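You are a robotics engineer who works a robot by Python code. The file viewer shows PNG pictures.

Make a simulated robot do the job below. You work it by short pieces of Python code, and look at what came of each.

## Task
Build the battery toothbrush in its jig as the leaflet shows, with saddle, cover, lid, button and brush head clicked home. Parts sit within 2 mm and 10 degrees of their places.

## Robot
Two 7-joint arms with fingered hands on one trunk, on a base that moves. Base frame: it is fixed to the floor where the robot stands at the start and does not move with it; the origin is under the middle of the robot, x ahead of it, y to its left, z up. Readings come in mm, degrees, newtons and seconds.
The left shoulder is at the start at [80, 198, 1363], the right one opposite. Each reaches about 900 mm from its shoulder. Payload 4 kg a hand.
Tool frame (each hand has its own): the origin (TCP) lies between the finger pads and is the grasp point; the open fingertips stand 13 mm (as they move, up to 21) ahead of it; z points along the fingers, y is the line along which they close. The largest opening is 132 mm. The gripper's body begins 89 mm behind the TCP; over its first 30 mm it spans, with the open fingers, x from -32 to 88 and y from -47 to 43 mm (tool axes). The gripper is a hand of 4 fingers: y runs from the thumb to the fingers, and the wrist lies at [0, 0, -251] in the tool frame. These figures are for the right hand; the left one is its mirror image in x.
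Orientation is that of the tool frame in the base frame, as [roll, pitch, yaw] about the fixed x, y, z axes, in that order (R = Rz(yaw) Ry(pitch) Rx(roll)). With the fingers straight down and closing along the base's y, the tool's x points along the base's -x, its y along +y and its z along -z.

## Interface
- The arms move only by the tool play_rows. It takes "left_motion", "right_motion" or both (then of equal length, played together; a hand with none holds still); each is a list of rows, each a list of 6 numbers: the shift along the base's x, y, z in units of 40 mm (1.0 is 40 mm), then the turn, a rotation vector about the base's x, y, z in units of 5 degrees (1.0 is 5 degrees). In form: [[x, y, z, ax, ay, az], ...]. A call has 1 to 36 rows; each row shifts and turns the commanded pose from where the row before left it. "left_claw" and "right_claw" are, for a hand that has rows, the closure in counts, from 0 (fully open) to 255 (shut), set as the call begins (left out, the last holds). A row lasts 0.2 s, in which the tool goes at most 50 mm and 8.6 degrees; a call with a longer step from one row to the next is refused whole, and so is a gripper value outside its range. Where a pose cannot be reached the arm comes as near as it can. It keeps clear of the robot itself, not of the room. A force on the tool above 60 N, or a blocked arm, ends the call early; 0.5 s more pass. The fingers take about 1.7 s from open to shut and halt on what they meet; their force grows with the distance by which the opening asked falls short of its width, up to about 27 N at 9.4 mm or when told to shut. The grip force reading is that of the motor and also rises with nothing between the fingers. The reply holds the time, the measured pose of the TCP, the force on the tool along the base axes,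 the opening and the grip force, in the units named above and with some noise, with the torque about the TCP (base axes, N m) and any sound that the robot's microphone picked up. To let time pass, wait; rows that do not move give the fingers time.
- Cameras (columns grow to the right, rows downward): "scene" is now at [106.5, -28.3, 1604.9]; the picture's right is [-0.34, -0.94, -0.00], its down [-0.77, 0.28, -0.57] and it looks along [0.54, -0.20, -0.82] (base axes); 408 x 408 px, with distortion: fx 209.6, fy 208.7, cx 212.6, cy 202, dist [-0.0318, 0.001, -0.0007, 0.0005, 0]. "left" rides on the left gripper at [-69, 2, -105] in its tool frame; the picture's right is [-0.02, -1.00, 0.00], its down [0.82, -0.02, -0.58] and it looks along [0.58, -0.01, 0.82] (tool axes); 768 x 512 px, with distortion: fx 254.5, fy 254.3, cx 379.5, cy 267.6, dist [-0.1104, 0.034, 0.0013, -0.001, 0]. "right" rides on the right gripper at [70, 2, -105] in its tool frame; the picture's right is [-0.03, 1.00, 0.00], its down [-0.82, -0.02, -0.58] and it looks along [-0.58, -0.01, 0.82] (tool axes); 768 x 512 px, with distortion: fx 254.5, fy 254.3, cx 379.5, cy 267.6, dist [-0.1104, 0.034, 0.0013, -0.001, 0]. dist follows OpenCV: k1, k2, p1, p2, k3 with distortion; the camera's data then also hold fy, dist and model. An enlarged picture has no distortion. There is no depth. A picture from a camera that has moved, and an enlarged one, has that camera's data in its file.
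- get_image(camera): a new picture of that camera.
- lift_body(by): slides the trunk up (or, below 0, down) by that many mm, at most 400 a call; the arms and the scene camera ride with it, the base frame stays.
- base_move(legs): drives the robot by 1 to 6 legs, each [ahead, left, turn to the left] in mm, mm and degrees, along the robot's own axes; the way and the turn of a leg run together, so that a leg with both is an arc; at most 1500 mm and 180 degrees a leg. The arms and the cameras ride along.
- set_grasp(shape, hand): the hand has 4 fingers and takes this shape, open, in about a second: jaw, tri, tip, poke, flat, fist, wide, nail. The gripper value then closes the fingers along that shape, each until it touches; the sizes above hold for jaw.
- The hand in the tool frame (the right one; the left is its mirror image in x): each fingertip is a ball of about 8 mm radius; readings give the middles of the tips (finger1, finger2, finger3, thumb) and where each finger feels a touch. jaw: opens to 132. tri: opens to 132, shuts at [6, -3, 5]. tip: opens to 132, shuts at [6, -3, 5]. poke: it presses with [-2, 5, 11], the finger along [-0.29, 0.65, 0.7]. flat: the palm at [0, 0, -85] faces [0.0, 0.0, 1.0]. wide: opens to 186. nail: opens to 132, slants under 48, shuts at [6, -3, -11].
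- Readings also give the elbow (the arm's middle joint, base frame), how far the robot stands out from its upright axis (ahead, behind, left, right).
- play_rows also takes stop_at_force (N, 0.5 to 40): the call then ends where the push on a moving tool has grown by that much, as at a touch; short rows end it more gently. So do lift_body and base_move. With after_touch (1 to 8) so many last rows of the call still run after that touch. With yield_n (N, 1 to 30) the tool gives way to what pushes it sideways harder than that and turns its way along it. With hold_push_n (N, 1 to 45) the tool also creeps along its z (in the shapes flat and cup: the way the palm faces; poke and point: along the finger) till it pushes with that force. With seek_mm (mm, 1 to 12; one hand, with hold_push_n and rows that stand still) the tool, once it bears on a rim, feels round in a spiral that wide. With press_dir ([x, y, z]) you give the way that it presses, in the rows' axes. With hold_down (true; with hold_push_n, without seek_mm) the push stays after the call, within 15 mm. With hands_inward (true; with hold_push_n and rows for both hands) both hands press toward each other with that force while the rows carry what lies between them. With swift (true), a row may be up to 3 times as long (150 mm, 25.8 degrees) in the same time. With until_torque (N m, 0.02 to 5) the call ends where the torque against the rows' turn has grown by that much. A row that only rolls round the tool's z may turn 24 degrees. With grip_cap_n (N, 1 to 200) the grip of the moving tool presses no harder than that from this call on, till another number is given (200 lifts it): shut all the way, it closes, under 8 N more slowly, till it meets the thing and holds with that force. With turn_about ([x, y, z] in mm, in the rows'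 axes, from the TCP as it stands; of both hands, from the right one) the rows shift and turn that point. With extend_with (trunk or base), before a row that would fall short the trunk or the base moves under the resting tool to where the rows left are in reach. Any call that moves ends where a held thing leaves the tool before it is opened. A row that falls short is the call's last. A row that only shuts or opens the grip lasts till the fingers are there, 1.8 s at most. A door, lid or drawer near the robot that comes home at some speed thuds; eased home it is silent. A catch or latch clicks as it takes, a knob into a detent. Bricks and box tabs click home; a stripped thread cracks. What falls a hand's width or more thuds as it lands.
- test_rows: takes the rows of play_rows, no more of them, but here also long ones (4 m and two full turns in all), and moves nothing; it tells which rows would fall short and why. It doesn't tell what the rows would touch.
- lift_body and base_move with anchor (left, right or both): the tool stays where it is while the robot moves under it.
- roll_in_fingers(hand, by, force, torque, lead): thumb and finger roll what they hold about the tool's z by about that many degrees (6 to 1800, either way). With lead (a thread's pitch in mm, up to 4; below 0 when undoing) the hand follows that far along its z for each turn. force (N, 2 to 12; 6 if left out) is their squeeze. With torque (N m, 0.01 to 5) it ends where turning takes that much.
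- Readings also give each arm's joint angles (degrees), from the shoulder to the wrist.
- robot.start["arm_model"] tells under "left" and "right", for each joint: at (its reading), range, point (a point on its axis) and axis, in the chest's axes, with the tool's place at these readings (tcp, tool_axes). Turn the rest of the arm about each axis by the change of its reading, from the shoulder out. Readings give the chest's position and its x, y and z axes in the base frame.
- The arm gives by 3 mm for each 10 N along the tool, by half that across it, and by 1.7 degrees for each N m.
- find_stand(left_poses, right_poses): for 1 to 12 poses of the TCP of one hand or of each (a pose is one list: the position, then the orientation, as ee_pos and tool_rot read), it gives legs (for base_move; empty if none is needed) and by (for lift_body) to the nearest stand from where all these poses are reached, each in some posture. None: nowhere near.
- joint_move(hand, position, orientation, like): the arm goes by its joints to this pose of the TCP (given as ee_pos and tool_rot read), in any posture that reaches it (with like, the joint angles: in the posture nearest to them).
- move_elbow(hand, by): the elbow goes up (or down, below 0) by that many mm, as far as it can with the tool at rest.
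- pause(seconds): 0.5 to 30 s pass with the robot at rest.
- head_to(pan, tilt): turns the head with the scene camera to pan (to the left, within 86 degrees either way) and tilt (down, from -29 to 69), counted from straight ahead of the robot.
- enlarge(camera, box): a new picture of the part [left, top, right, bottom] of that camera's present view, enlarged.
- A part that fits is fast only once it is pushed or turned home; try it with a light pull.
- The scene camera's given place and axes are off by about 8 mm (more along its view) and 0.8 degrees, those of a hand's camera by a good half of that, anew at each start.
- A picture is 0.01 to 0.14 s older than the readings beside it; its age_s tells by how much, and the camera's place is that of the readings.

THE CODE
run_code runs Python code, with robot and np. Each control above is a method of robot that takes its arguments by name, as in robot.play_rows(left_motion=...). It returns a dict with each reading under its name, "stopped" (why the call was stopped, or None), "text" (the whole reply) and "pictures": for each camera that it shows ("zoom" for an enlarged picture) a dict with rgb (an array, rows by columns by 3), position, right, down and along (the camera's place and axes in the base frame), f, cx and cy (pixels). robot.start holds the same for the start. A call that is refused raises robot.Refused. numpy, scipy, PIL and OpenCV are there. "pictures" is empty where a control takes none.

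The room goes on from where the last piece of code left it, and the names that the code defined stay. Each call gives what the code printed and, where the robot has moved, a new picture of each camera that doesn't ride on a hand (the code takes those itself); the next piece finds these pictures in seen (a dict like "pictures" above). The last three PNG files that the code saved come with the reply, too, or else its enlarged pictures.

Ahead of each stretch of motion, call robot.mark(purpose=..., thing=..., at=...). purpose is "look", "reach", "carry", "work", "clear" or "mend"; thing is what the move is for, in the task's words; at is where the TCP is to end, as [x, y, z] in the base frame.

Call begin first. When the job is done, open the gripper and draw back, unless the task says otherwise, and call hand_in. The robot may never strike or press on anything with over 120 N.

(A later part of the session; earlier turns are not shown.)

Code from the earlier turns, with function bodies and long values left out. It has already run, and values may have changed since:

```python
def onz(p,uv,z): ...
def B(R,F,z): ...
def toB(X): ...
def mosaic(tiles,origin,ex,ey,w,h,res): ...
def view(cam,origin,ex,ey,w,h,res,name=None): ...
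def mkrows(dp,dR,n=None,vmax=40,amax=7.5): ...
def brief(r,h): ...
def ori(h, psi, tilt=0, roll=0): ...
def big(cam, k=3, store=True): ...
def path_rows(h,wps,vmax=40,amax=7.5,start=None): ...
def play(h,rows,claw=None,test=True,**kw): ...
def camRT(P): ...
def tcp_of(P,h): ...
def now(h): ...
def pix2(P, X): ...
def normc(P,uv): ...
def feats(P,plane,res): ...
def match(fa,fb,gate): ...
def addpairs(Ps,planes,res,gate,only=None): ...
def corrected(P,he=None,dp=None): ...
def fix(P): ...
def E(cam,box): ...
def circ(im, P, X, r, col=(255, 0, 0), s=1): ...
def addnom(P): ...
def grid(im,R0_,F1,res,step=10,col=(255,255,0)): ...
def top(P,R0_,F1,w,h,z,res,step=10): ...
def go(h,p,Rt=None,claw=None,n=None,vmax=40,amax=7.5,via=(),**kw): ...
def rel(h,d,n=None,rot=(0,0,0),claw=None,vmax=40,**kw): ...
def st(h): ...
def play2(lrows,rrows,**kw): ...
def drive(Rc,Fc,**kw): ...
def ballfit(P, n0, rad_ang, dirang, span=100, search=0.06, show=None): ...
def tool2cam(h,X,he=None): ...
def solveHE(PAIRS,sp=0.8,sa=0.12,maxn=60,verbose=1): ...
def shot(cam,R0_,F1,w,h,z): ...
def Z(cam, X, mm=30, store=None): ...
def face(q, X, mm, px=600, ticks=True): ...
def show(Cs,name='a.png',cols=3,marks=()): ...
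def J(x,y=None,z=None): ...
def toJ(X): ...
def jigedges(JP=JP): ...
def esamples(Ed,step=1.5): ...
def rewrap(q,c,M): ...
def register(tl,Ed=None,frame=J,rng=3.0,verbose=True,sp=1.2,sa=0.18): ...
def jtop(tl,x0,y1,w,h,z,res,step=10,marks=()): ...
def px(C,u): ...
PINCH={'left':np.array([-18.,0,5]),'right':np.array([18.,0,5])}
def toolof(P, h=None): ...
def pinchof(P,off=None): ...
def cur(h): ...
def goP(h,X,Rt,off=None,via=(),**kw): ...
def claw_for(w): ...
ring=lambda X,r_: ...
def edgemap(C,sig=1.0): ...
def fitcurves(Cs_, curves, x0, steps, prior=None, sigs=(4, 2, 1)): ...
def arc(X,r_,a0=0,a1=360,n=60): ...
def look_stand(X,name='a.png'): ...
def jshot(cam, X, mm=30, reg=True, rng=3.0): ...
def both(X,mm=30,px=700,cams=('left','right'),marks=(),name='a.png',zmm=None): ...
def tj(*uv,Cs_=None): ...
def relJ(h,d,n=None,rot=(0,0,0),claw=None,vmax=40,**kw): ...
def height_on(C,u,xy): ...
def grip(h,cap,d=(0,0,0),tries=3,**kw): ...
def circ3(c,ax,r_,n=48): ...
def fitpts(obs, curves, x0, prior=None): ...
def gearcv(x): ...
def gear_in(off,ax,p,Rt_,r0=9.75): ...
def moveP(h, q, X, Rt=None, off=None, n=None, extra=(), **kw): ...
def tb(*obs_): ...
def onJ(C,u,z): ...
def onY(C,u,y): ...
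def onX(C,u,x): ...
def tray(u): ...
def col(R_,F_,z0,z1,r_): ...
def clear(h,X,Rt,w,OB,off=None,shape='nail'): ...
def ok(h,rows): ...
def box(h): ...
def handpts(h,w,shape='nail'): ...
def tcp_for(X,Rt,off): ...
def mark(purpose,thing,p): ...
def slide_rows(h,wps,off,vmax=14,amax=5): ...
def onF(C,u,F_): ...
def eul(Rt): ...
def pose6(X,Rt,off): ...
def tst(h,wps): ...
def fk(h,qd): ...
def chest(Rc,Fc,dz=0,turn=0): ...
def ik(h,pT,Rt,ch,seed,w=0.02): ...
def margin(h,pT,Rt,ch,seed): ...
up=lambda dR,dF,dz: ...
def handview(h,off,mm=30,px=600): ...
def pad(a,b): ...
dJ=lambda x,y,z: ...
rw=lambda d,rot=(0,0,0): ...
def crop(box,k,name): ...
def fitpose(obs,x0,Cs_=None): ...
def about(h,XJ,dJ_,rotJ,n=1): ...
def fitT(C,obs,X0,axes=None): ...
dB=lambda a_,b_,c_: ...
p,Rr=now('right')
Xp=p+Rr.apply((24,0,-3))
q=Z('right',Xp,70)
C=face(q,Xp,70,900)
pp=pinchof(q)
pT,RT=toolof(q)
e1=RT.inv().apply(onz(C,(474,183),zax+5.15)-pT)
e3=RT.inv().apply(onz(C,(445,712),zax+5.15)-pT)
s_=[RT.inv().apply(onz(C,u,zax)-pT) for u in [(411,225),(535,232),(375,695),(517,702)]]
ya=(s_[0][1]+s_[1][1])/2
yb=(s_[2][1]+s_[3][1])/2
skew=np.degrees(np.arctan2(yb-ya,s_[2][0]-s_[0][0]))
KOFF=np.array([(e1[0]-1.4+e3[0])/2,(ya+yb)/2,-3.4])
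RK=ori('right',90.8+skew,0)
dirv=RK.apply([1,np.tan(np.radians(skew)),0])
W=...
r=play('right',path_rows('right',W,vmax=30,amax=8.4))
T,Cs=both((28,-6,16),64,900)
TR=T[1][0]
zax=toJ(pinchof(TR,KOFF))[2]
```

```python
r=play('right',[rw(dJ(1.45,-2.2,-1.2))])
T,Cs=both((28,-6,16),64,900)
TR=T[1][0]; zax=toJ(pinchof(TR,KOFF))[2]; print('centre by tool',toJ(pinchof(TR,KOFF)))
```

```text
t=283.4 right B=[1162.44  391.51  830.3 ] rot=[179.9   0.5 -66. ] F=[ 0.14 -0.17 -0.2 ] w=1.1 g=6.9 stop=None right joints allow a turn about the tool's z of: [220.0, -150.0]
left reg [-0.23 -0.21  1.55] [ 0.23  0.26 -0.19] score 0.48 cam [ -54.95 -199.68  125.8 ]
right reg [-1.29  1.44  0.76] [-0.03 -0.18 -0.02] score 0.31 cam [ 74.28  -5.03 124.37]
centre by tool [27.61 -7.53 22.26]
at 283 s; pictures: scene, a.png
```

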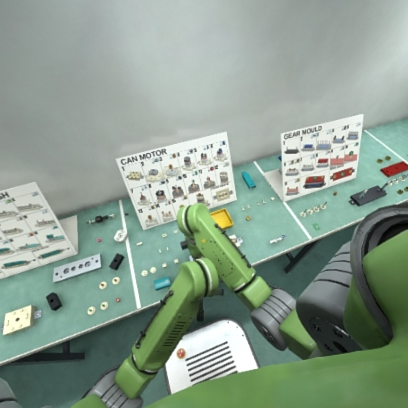

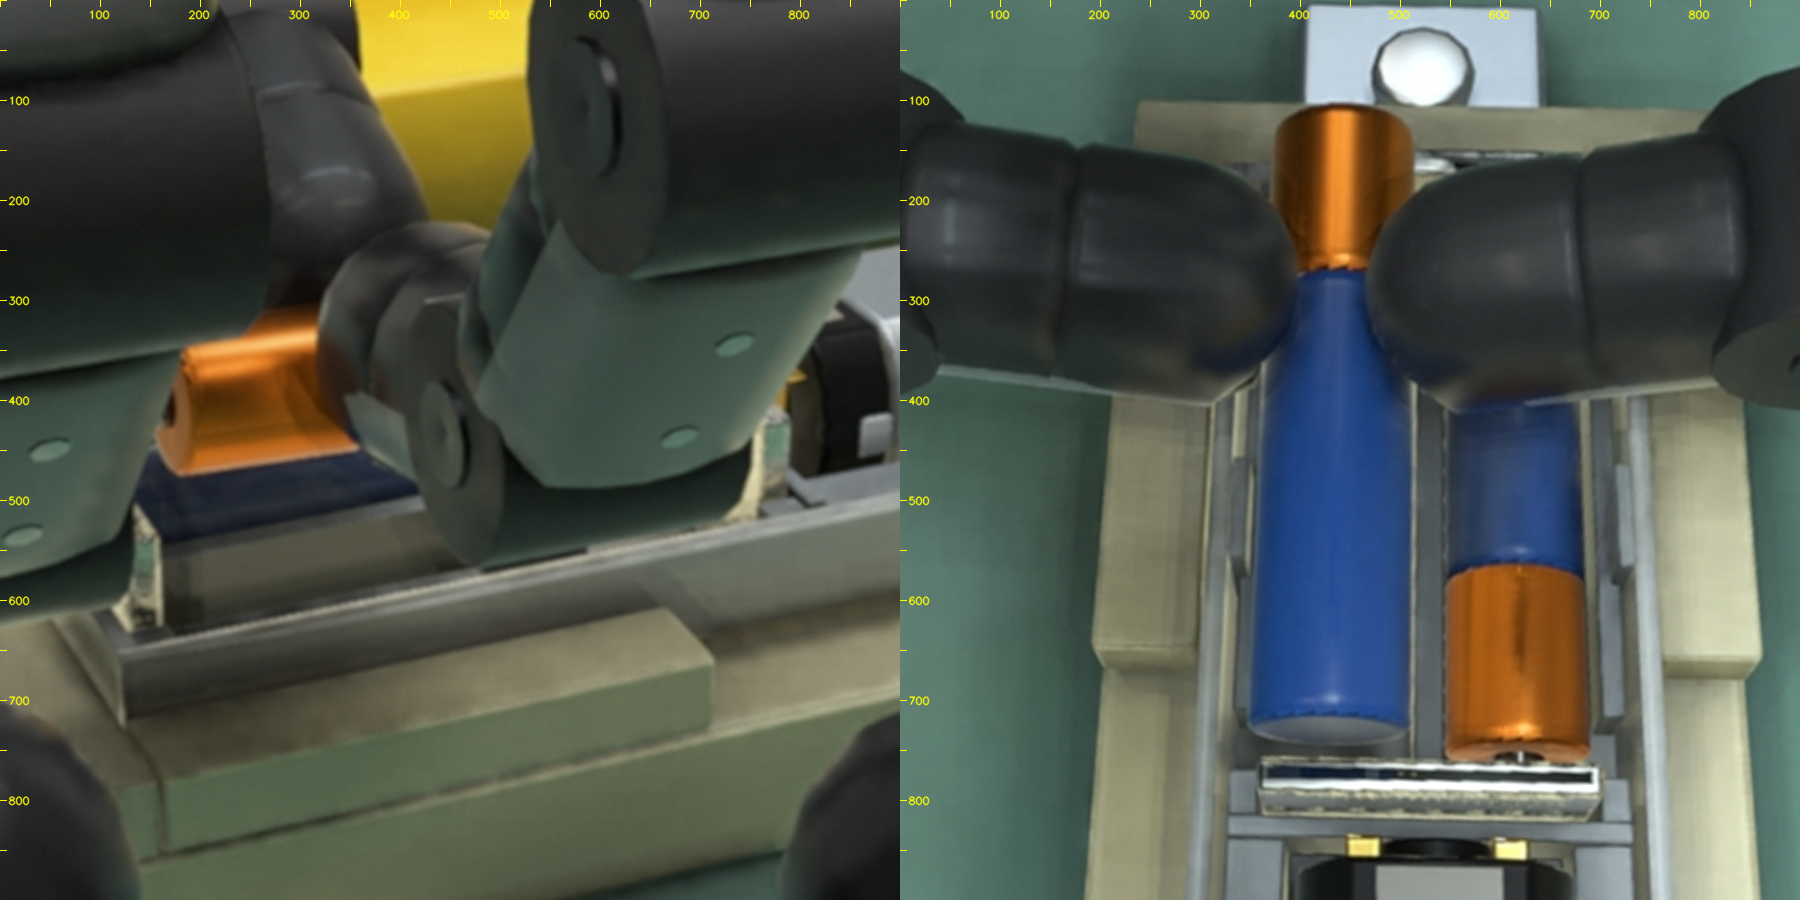

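```python
ft=onJ(Cs[1],(430,714),zax+5.15); fb=onJ(Cs[1],(430,746),zax-5.15); fp=onJ(Cs[1],(430,758),16)
sd=[onJ(Cs[1],u,zax) for u in [(375,150),(514,152),(350,710),(510,714)]]
print(ft,fb,fp,sd,'divider',[onJ(Cs[1],u,8.1) for u in [(516,740),(542,740)]],'rib',onJ(Cs[1],(700,715),8.1))
dy=-6.3-np.mean([s[1] for s in sd]); dx=(fp[0]-0.7)-(ft[0]+fb[0])/2; print(dx,dy)
assert abs(dx)<0.8 and abs(dy)<1.0
rows=[rw(dJ(dx,dy,-0.7))]+[rw(dJ(0,0,-1.5))]*6
r=play('right',rows,stop_at_force=3); print(r.get('right_touch'))
T,Cs=both((28,-6,10),64,900)
TR=T[1][0]; print('centre by tool',toJ(pinchof(TR,KOFF)))
```

```text
[50.02 -6.7  27.41] [49.58 -6.82 17.11] [50.12 -6.82 16.  ] [array([  7.14, -11.85,  22.26]), array([ 7.1 , -1.76, 22.26]), array([ 48.59, -11.82,  22.26]), array([48.63, -1.77, 22.26])] divider [array([46.94, -0.88,  8.1 ]), array([46.91,  0.96,  8.1 ])] rib [44.86 12.25  8.1 ]
-0.38052533483536877 0.4982841313467983
t=285.7 right B=[1162.02  392.79  822.  ] rot=[179.9   0.5 -66. ] F=[-0.28  0.34  0.5 ] w=1.1 g=7.2 stop=None right joints allow a turn about the tool's z of: [210.0, -150.0]
[[18.3, 3.8, -3.7], None, None, [18.0, -6.2, -4.4]]
left reg [-0.23 -0.13  2.65] [-0.09  0.16 -0.06] score 0.48 cam [ -55.08 -199.65  126.89]
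right reg [0.   2.42 1.02] [ 0.11 -0.07  0.02] score 0.25 cam [ 75.14  -4.5  115.13]
centre by tool [28.43 -6.76 13.04]
at 286 s; pictures: scene, a.png
```

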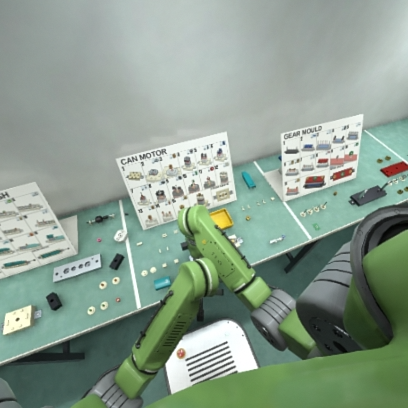

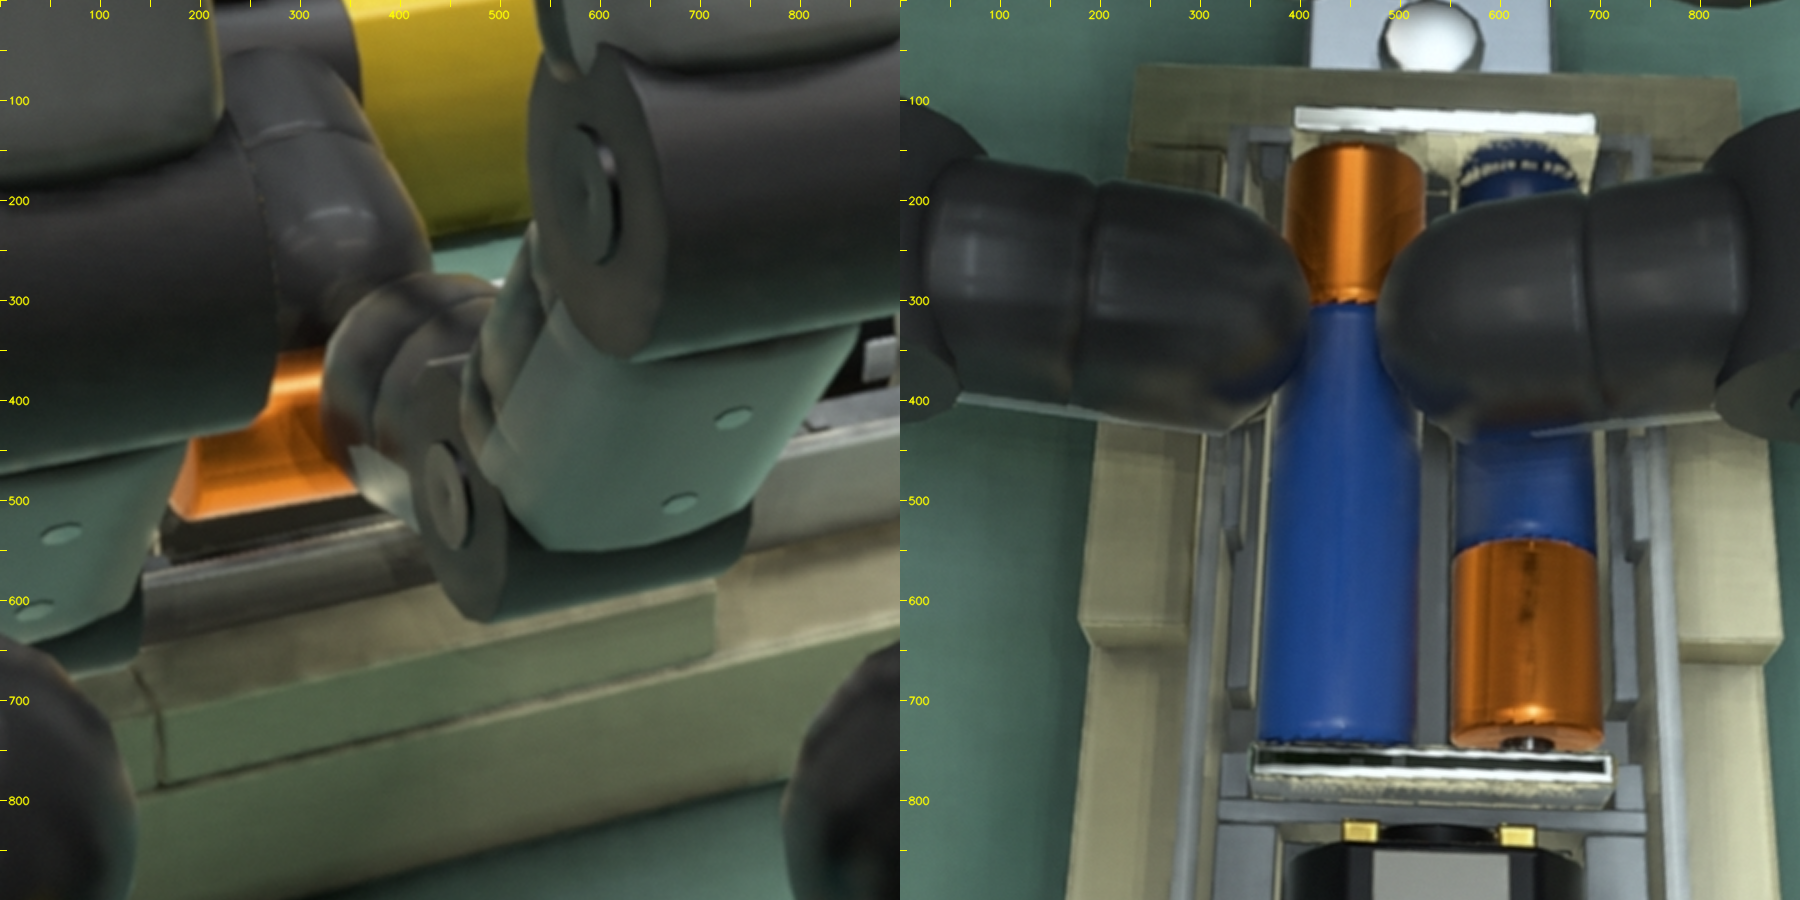

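```python
r=play('right',[rw(dJ(-0.6,0,-0.5)),rw(dJ(0,0,-0.8)),rw(dJ(0,0,-0.6))],stop_at_force=2.8); print(r.get('right_touch'))
mark('clear','cell',now('right')[0]+np.array([0,0,20]))
r=play('right',[rw((0,0,0.4)),[0]*6,rw((0,0,0.6))],claw=claw_for(8),grip_cap_n=200); print(r.get('right_touch'))
r=play('right',[rw((0,0,3)),rw((0,0,6)),rw(dJ(3,3,10)),rw(dJ(8,3,10))])
T,Cs=both((28,0,10),64,900)
```

```text
t=287.3 right B=[1161.86  393.41  821.8 ] rot=[179.8   0.3 -66. ] F=[-0.77 -0.75  0.9 ] w=1.2 g=7.1 stop=stopped in row 3 (right hand): the force on the tool changed by as much as was asked; the commanded pose now lies on the row's line, as far along as the tool got right joints allow a turn about the tool's z of: [210.0, -150.0] | stopped in row 3 (right hand): the force on the tool changed by as much as was asked; the commanded pose now lies on the row's line, as far along as the tool got
[[18.4, 4.4, -4.0], None, None, [18.0, -7.1, -4.5]]
t=288.9 right B=[1161.74  393.14  822.2 ] rot=[179.8   0.4 -66.1] F=[ 0.18  0.9  -0.2 ] w=6.7 g=0.1 stop=None right joints allow a turn about the tool's z of: [210.0, -150.0]
None
t=290.2 right B=[1173.56  399.6   850.8 ] rot=[179.8   0.4 -66. ] F=[-0.69  0.42  0.2 ] w=7.2 g=0.1 stop=None right joints allow a turn about the tool's z of: [220.0, -150.0]
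left reg [-0.2   0.4   0.97] [ 0.23  0.18 -0.27] score 0.55 cam [ -54.88 -198.98  125.22]
right reg [-1.36  1.1   1.18] [ 0.06 -0.   -0.04] score 0.39 cam [ 86.46   1.66 143.98]
at 290 s; pictures: scene, a.png
```

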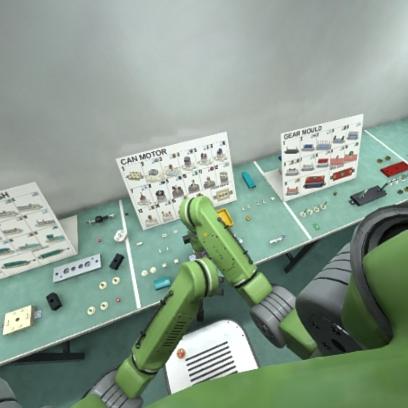

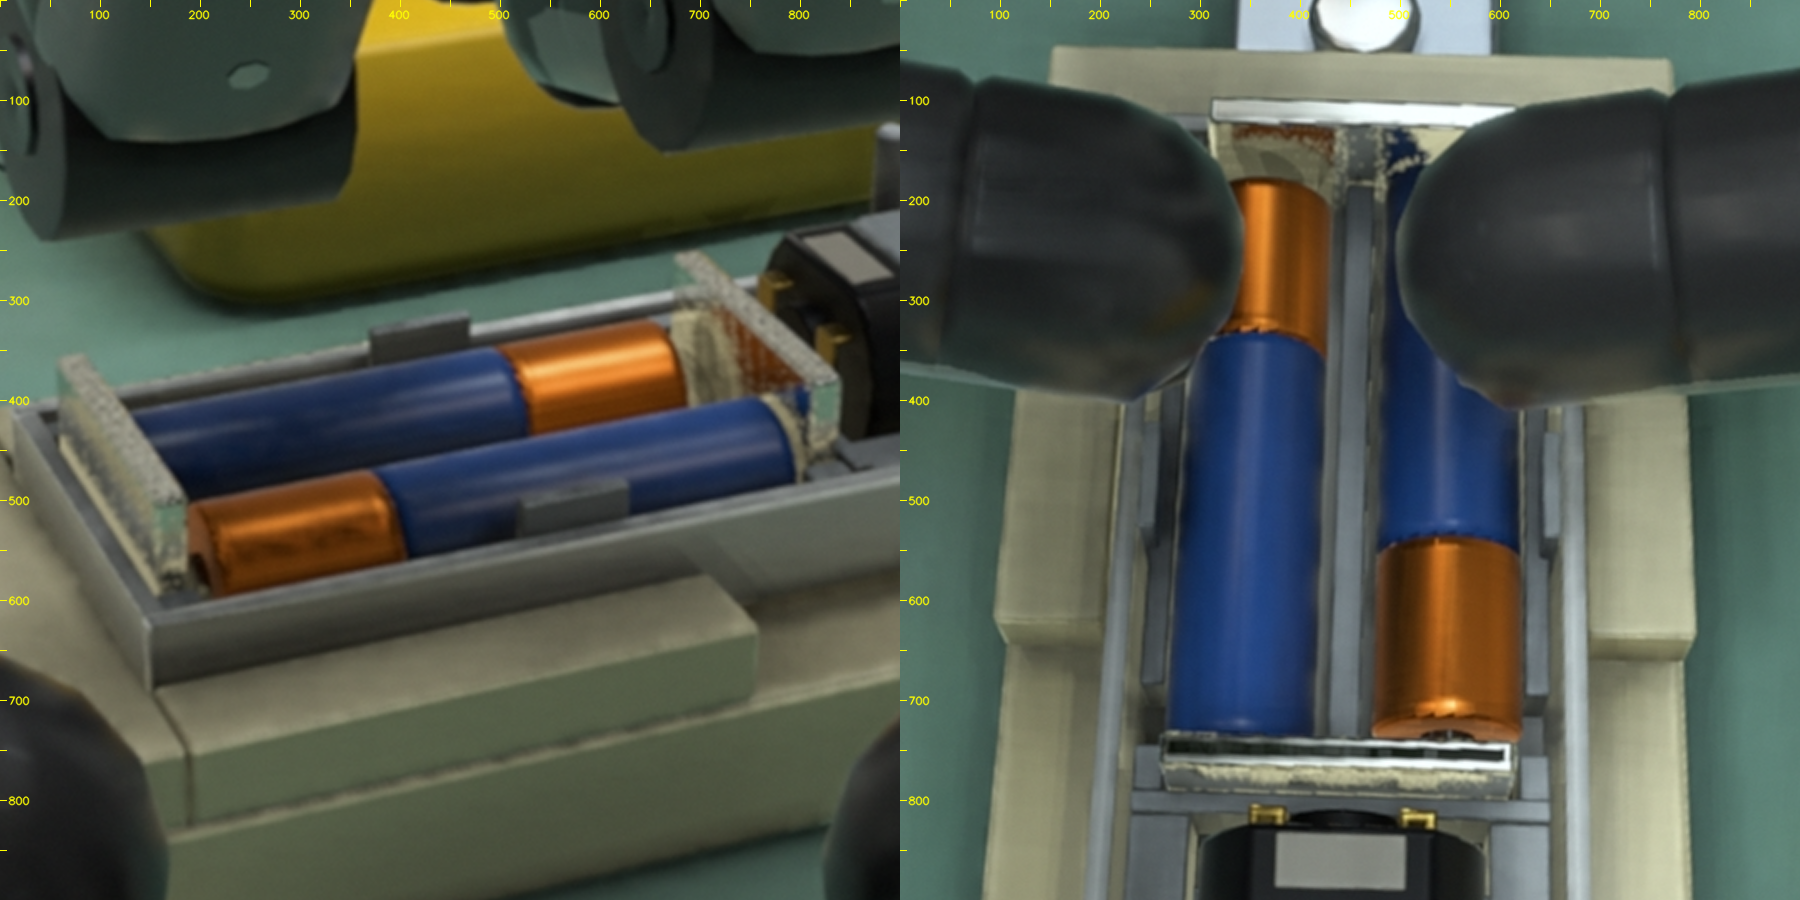

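```python
def axis_z(C,uv,y):
    X=J(*onY(C,uv,y)); p=np.array(C['position']); d=X-p; dj=toJ(p+d)-toJ(p)
    el=np.arctan2(-dj[2],abs(dj[1])); return toJ(X)[2]-5.15/np.cos(el)
print(axis_z(Cs[0],(372,470),-6.4),axis_z(Cs[0],(497,346),6.6),axis_z(Cs[0],(750,398),-6.4),axis_z(Cs[0],(160,406),6.6))
XD=B(1656,344,802)
qa=Z('scene',XD,110); A1=face(qa,XD,110,800)
XV=B(1505,675,810)
qb=Z('scene',XV,160); A2=face(qb,XV,160,800)
show([A1,A2],'s1.png',2)
crop((980,1220,1200,1460),5,'l12.png')
crop((1280,990,1410,1110),6,'l12b.png')
```

```text
7.339903223874327 8.09355938735631 7.141215520528178 8.312347060806482
at 290 s; pictures: s1.png, l12.png, l12b.png
```

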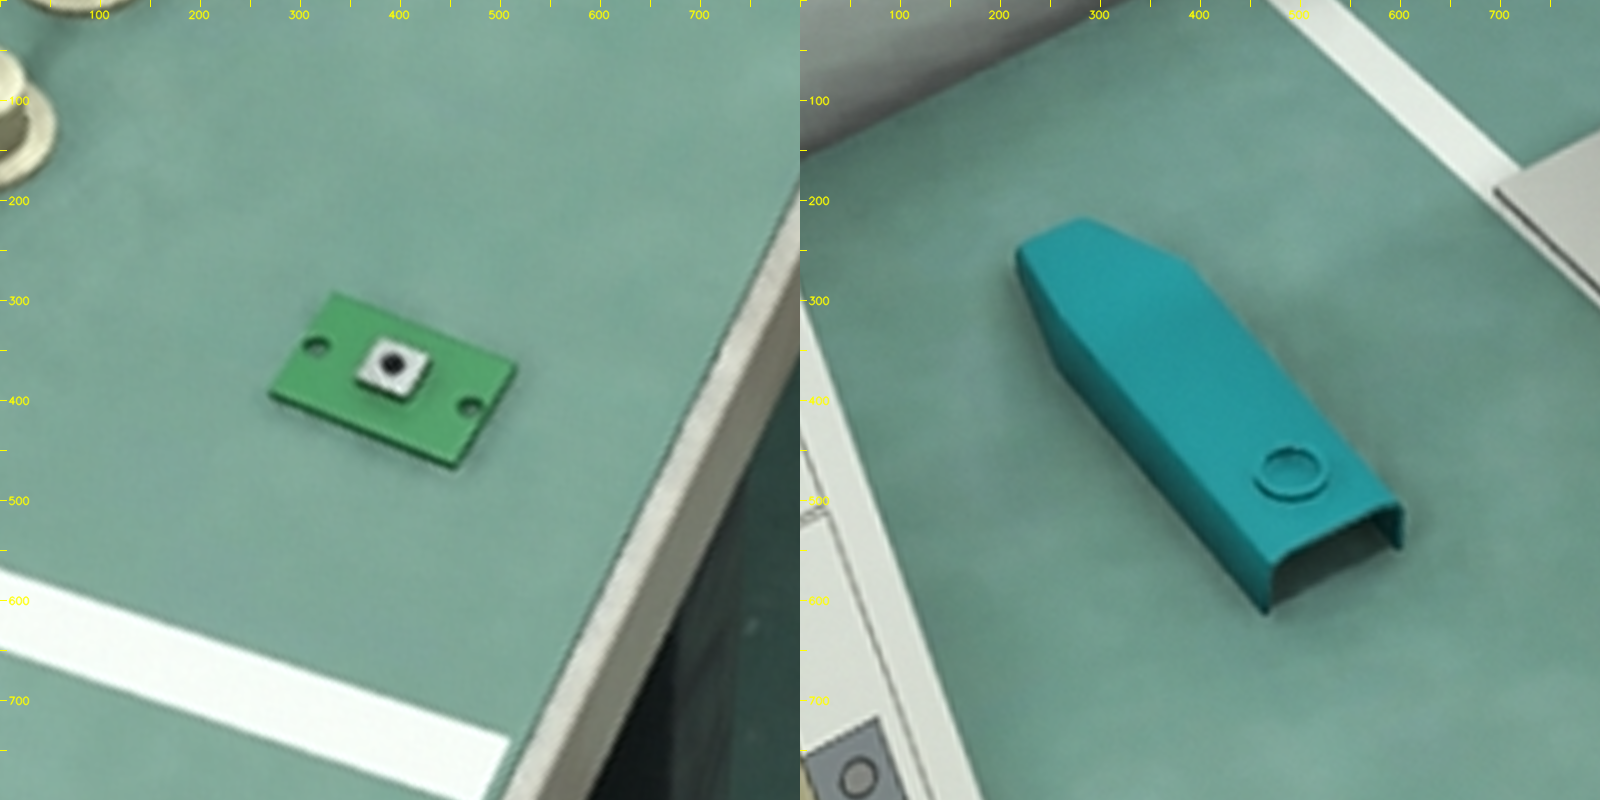

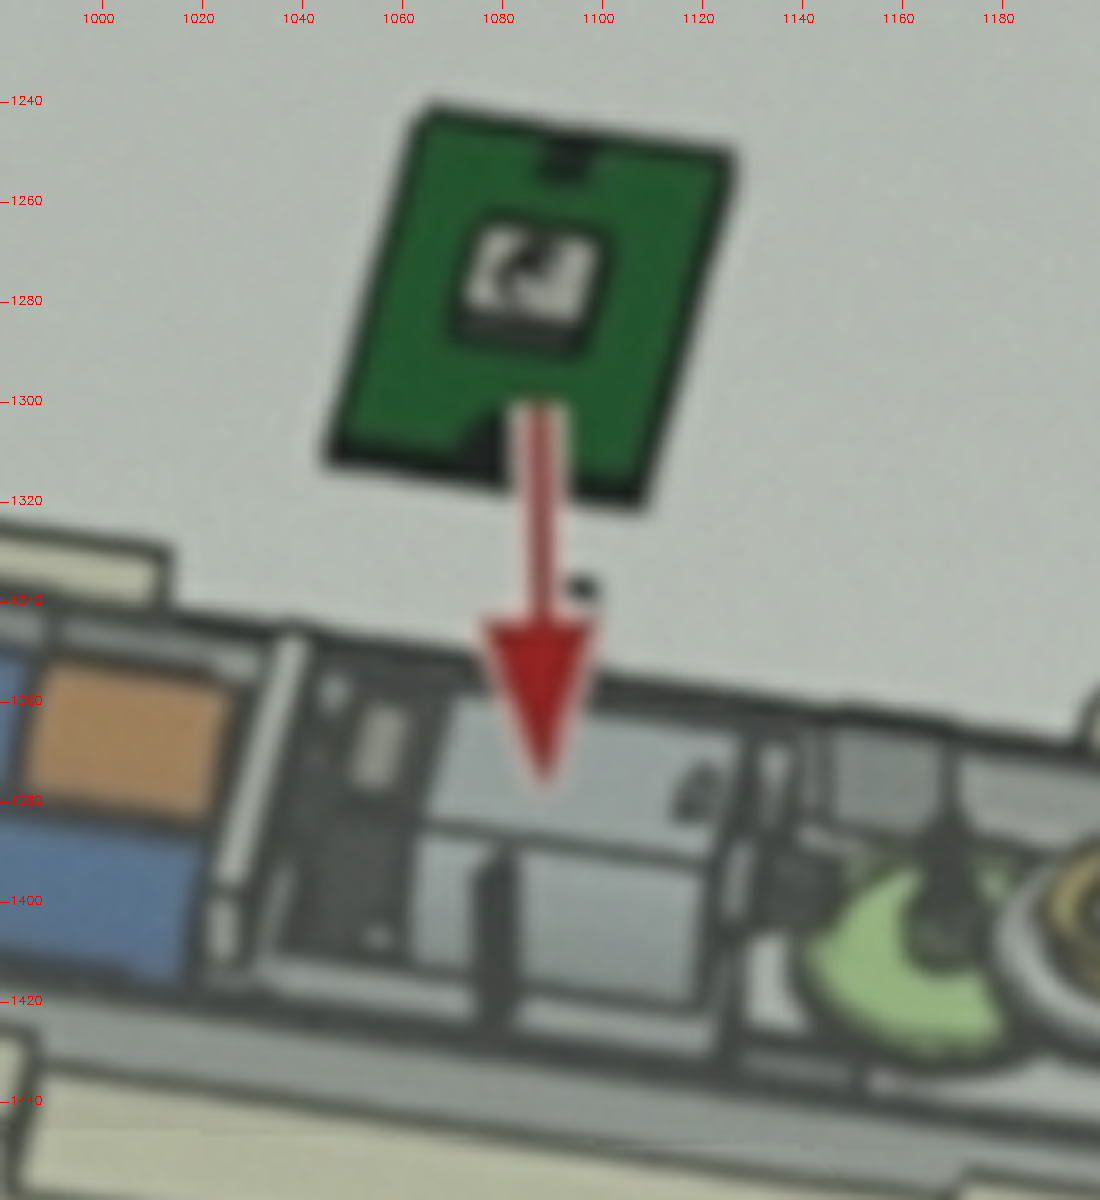

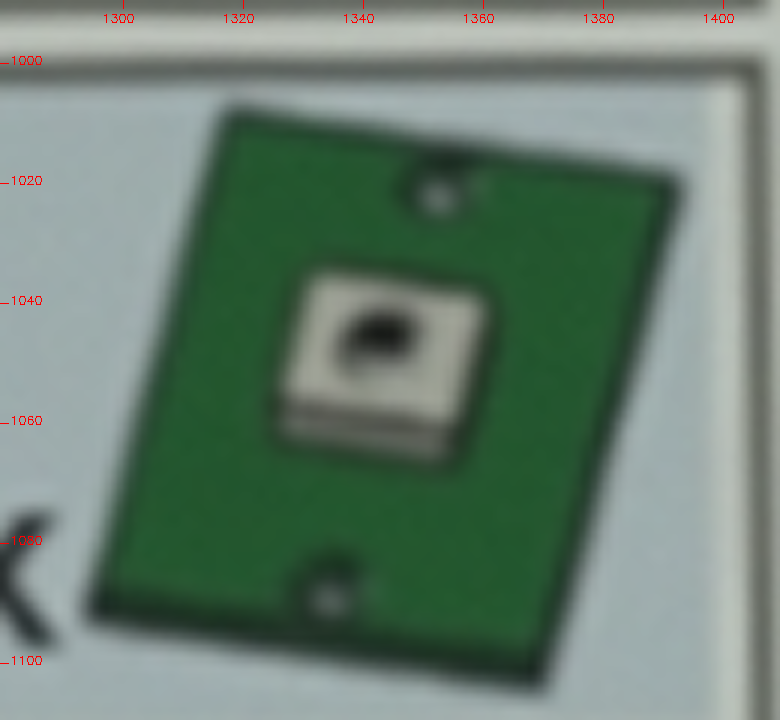

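```python
print('A y',[onJ(Cs[1],u,7.6) for u in [(478,650),(621,650)]],'B y',[onJ(Cs[1],u,7.2) for u in [(274,650),(416,650)]])
cs=[toB(onz(A1,u,801.6)) for u in [(268,391),(334,291),(518,364),(456,464)]]; hs=[toB(onz(A1,u,801.6)) for u in [(317,347),(470,406)]]
print(cs,hs); cD=np.mean(cs,axis=0); dv=(cs[0]+cs[1]-cs[2]-cs[3]); angD=np.degrees(np.arctan2(-dv[0],dv[1])); print(cD,angD,np.linalg.norm(cs[0]-cs[1]),np.linalg.norm(cs[1]-cs[2]))
RD=ori('right',angD,0); XD=B(cD[0],cD[1],800)
mark('reach','board',tcp_for(XD,RD,PINCH['right']))
W=[(B(1400,385,868),ori('right',45,0)),(tcp_for(XD+dB(-25,0,50),RD,PINCH['right']),RD),(tcp_for(XD+dB(0,0,11),RD,PINCH['right']),RD)]
r=play('right',path_rows('right',W,vmax=36,amax=8),claw=claw_for(24))
q=Z('right',XD,60); C=face(q,XD,60,900); pp=pinchof(q); print(toB(pp)); st('right')
show([C],'a.png',1,marks=[np.array([pp[0],pp[1],801.6])])
```

```text
A y [array([42.08,  2.38,  7.6 ]), array([41.8, 12.3,  7.6])] B y [array([ 42.35, -11.82,   7.2 ]), array([42.07, -1.93,  7.2 ])]
[array([1650.54,  361.36,  801.6 ]), array([1670.37,  360.06,  801.6 ]), array([1668.45,  331.52,  801.6 ]), array([1649.02,  332.63,  801.6 ])] [array([1660.3 ,  358.25,  801.6 ]), array([1659.05,  334.76,  801.6 ])]
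[1659.6   346.39  801.6 ] -3.4416354627751646 19.868355739693744 28.600556646583573
t=294.2 right B=[1660.9   365.38  807.4 ] rot=[-179.8   -0.3 -159.3] F=[-0.48 -1.32 -0.2 ] w=22.9 g=0.1 stop=None right joints allow a turn about the tool's z of: [180.0, -180.0]
[1659.27  346.51  811.2 ]
right TCP [1660.26  364.48  808.46] psi,tilt,roll [-3.1  -0.12 -0.26]
at 294 s; pictures: scene, a.png
```

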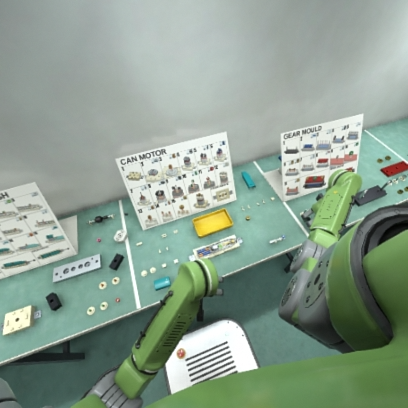

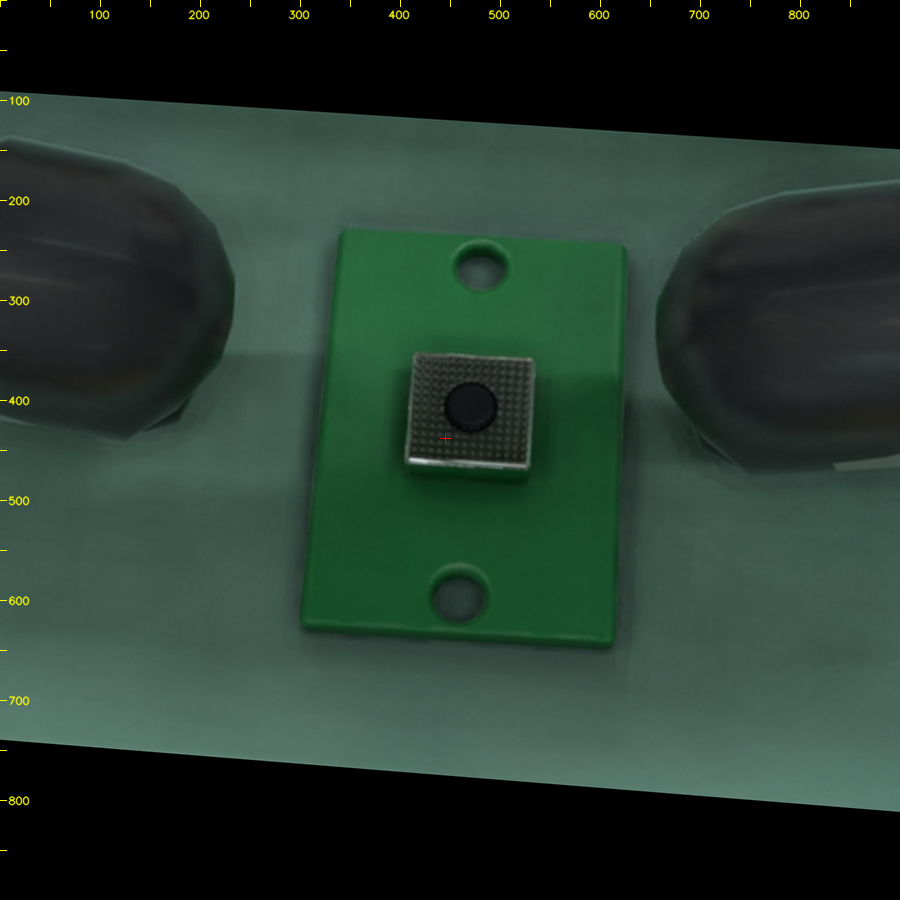

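```python
cs=[onz(C,u,801.6) for u in [(340,228),(627,243),(614,641),(301,624)]]; hs=[onz(C,u,801.6) for u in [(481,264),(459,593)]]
print([toB(x) for x in cs],[toB(x) for x in hs],np.linalg.norm(hs[0]-hs[1]),np.linalg.norm(onz(C,(429,593),801.6)-onz(C,(490,595),801.6)))
dv=toB(hs[0])-toB(hs[1]); angD=np.degrees(np.arctan2(-dv[0],dv[1])); print(angD)
Xm=(hs[0]+hs[1])/2; d=Xm-pp; d[2]=0
rot=np.array([0,0,angD+3.1])
rows=[rw(d+np.array([0,0,-4]),rot),rw((0,0,-3.5))]+[rw((0,0,-1.2))]*5
r=play('right',rows,stop_at_force=2.8)
q=Z('right',Xm,60); C=face(q,Xm,60,900); pp=pinchof(q); print(toB(pp)); st('right')
show([C],'a.png',1,marks=[np.array([pp[0],pp[1],801.6])])
```

```text
[array([1651.98,  362.56,  801.6 ]), array([1671.86,  361.37,  801.6 ]), array([1669.94,  332.45,  801.6 ]), array([1650.24,  333.56,  801.6 ])] [array([1661.75,  359.69,  801.6 ]), array([1660.21,  335.65,  801.6 ])] 24.09261259183899 3.876434547830477
-3.6699205330378284
t=296.4 right B=[1662.24  366.21  797.3 ] rot=[-179.9   -0.3 -160.1] F=[ 0.65 -0.51 -0.4 ] w=23.2 g=0.0 stop=stopped in row 7 (right hand): the force on the tool changed by as much as was asked; the commanded pose now lies on the row's line, as far along as the tool got right joints allow a turn about the tool's z of: [170.0, -180.0] | stopped in row 7 (right hand): the force on the tool changed by as much as was asked; the commanded pose now lies on the row's line, as far along as the tool got
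[1661.19  348.73  800.02]
right TCP [1662.45  366.67  797.22] psi,tilt,roll [-3.98 -0.32 -0.24]
at 296 s; pictures: scene, a.png
```

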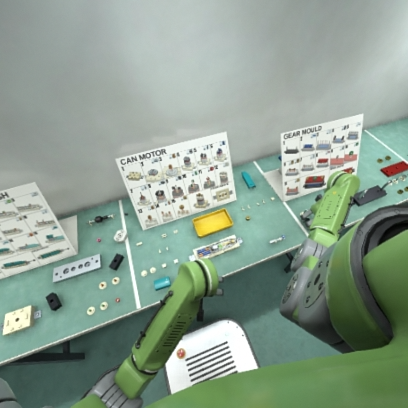

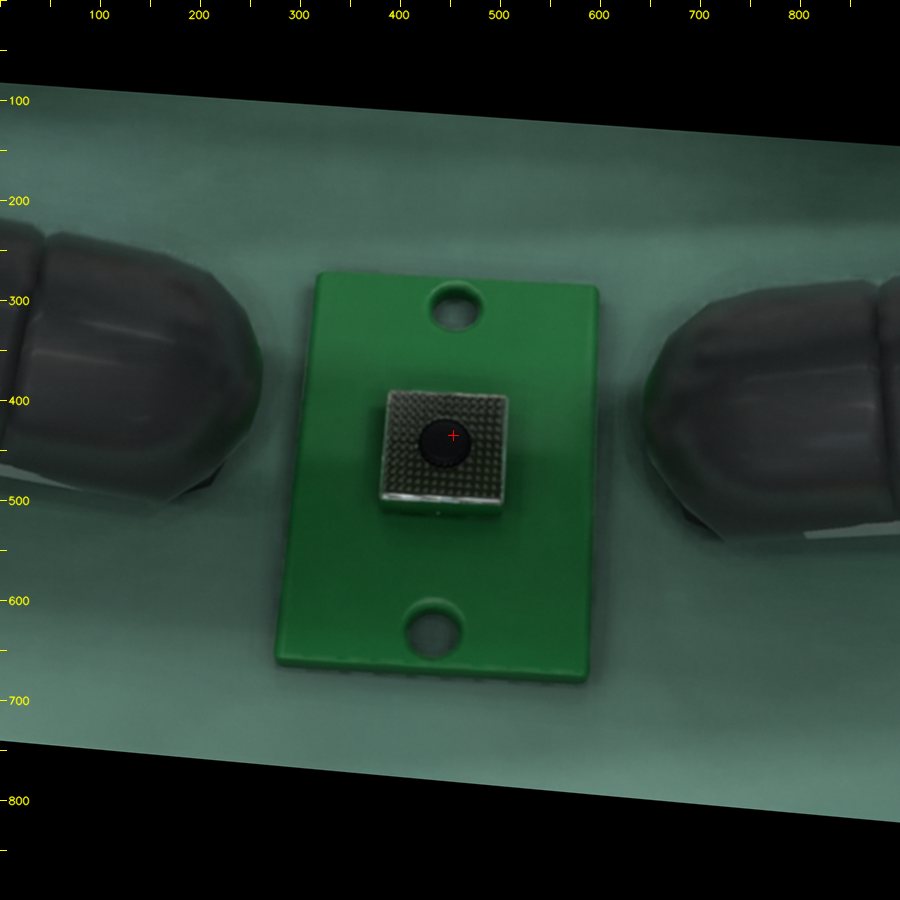

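```python
r=play('right',[[0]*6]*6,claw=255,grip_cap_n=6,hold_push_n=3)
print(r['right_fingertips'],r.get('right_touch'))
assert r['right_grip_force']>2.5 and r.get('right_touch')
H0=handview('right',(18,0,-4),50,700)
mark('carry','board',tcp_for(J(69.4,0,19.3),ori('right',0.8,0),PINCH['right']))
r=play('right',[rw((0,0,4)),rw((0,0,8)),rw((0,0,8))])
print(r['right_fingertips'],r.get('right_touch'))
p,Rr=now('right'); Xp=p+Rr.apply((19,0,-4.3))
q=Z('right',Xp,50); Xp=pinchof(q,np.array([19,0,-4.3])); C=face(q,Xp,50,900); pp=pinchof(q); print(toB(pp))
show([H0],'b.png',1); show([C],'a.png',1)
```

```text
t=298.4 right B=[1661.68  365.91  797.4 ] rot=[-179.8   -0.3 -160.1] F=[ 0.86 -0.27  2.3 ] w=6.7 g=5.9 stop=None right joints allow a turn about the tool's z of: [170.0, -180.0]
[[18.9, 14.9, -11.3], [-17.7, 6.6, -10.7], [-18.2, -4.6, -11.2], [18.8, -14.9, -11.5]] [[19.1, 10.1, -4.0], None, None, [19.3, -9.6, -3.9]]
t=299.4 right B=[1661.54  366.85  815.1 ] rot=[-179.9   -0.2 -160.1] F=[0.61 0.39 0.  ] w=6.1 g=5.8 stop=None right joints allow a turn about the tool's z of: [180.0, -170.0]
[[18.9, 14.9, -11.3], [-17.7, 6.6, -10.7], [-18.2, -4.6, -11.2], [18.8, -14.9, -11.5]] [[19.4, 10.6, -3.7], None, None, [19.5, -10.5, -3.1]]
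[1661.2   348.23  818.14]
at 299 s; pictures: scene, b.png, a.png
```

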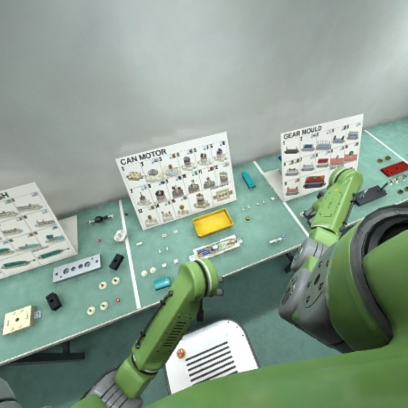

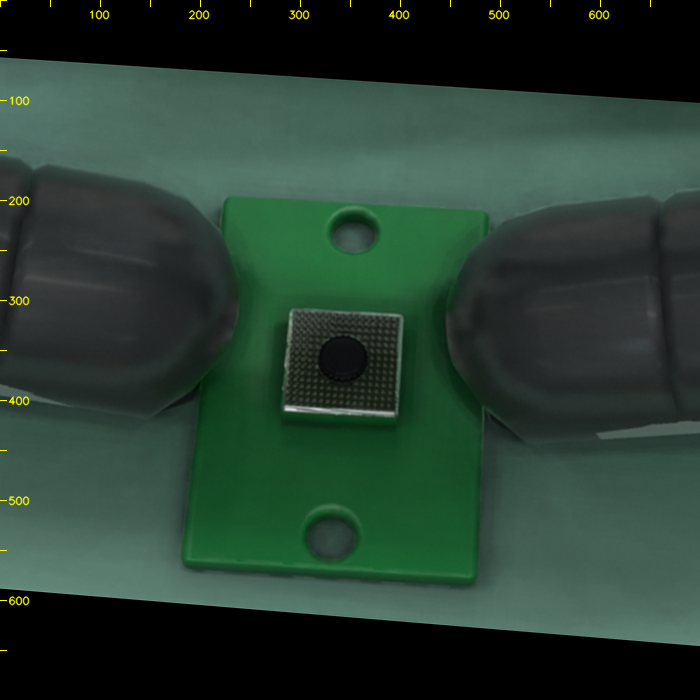

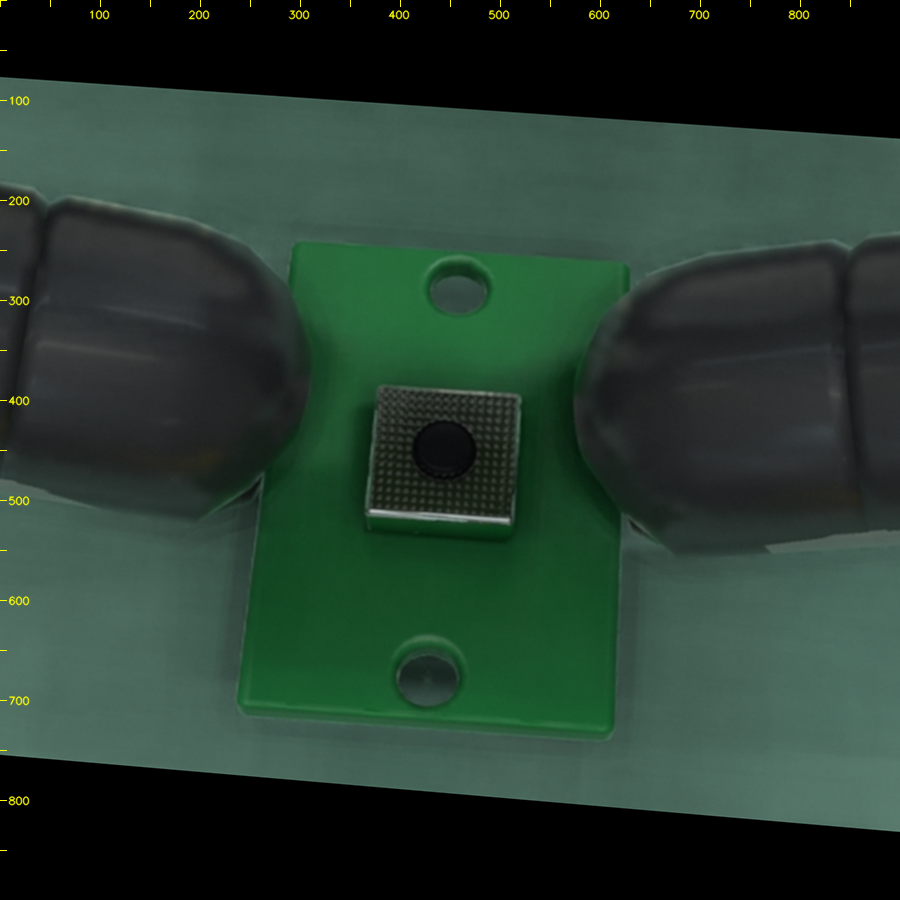

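```python
DOFF=np.array([20.0,-0.3,-2.7])
RD=ori('right',0.8,2.5)
W=[(tcp_for(B(1620,350,852),ori('right',-3,0),DOFF),ori('right',-3,0)),(tcp_for(J(90,-3,42),RD,DOFF),RD),(tcp_for(J(69.4,0,28),RD,DOFF),RD)]
r=play('right',path_rows('right',W,vmax=34)); print(r.get('right_touch'))
T,Cs=both((69.4,0,24),46,900)
```

```text
t=303.5 right B=[1226.5   420.14  839.  ] rot=[ 179.9    2.3 -155.4] F=[-1.04  0.13 -0.4 ] w=6.1 g=6.3 stop=None right joints allow a turn about the tool's z of: [140.0, -230.0]
[[19.0, 10.1, -3.6], None, None, [19.0, -10.1, -3.1]]
left reg [0.22 1.41 0.92] [-0.05 -0.06 -0.11] score 0.59 cam [ -54.42 -197.89  125.07]
right reg [-1.3   1.    1.41] [-0.02  0.03 -0.01] score 0.51 cam [ 72.81 -54.73 130.42]
at 304 s; pictures: scene, a.png
```

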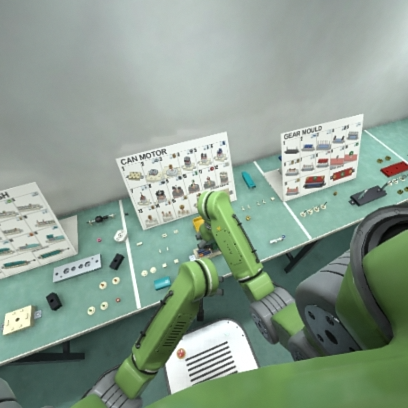

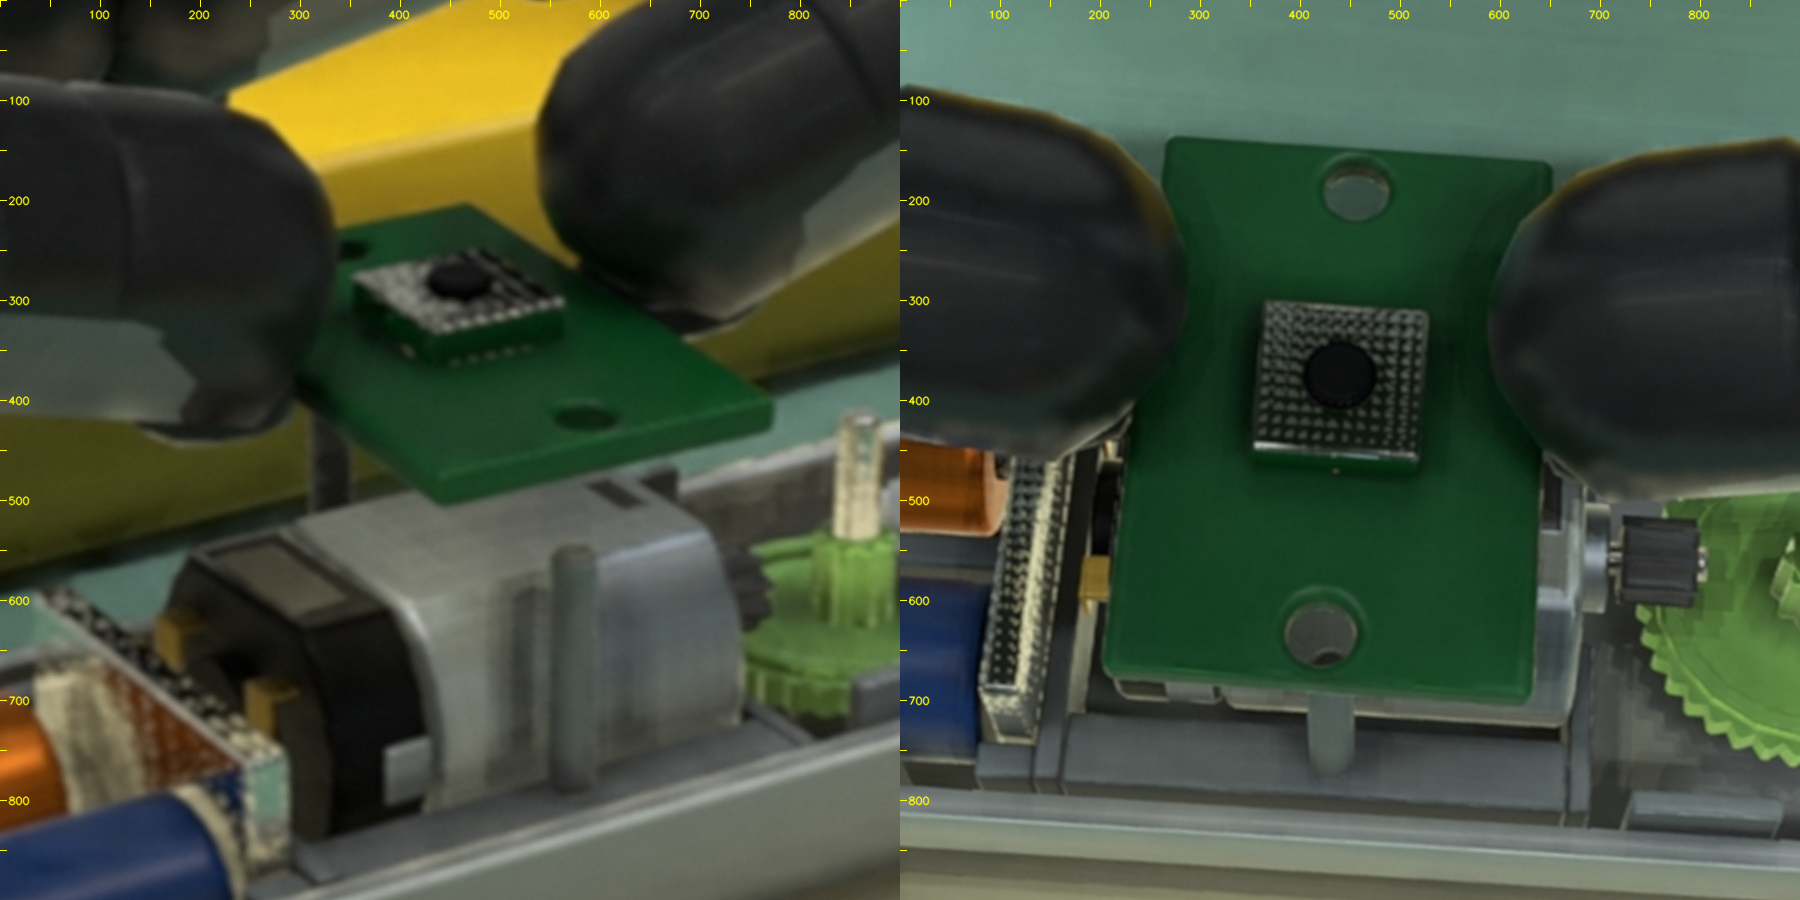

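```python
bx,by,hy=9.9,14.5,12.05
obs=[(0,(bx,by,0),(468,203)),(0,(bx,-by,0),(774,398)),(0,(-bx,-by,0),(441,477)),(0,(0,-hy,0),(586,416)),(0,(0,hy,0),(343,248)),
     (1,(-bx,by,0),(267,135)),(1,(bx,by,0),(654,161)),(1,(bx,-by,0),(634,689)),(1,(-bx,-by,0),(202,659)),(1,(0,hy,0),(457,186)),(1,(0,-hy,0),(422,626))]
print(fitpose(obs,[69.4,0,29.6,0,0,0]))
print('near post foot',tj((574,783),(429,757)))
print('near post top',onY(Cs[0],(574,550),-12.2), onJ(Cs[1],(431,705),20.0))
print('far post',onY(Cs[0],(330,480),12.0), 'post dia',onY(Cs[0],(551,650),-12.2),onY(Cs[0],(597,650),-12.2))
```

```text
(array([69.1 , -0.75, 30.89,  1.49,  0.91, -0.44]), np.float64(4.03))
near post foot (array([ 69.17, -11.78,  10.15]), [0.22, 0.22])
near post top [ 69.   -12.2   23.18] [ 69.24 -12.4   20.  ]
far post [69.37 12.   17.83] post dia [ 67.69 -12.2   18.05] [ 70.44 -12.2   17.35]
at 304 s; pictures: none, as the robot has not moved
```

```python
rows=about('right',(69.1,-0.75,30.9),(0.15,0.85,-5.4),(-1.3,-0.7,0),2)
r=play('right',rows)
T,Cs=both((69.4,0,23),42,900)
```

```text
t=304.2 right B=[1226.64  422.92  833.7 ] rot=[-179.2    1.2 -155.3] F=[-0.28  0.34  0.1 ] w=5.8 g=6.2 stop=None right joints allow a turn about the tool's z of: [140.0, -230.0]
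left reg [0.15 1.14 1.33] [-0.11 -0.07 -0.1 ] score 0.57 cam [ -54.63 -197.98  125.47]
right reg [-0.01  0.45  0.58] [0.01 0.05 0.11] score 0.53 cam [ 71.46 -51.43 126.25]
at 304 s; pictures: scene, a.png
```

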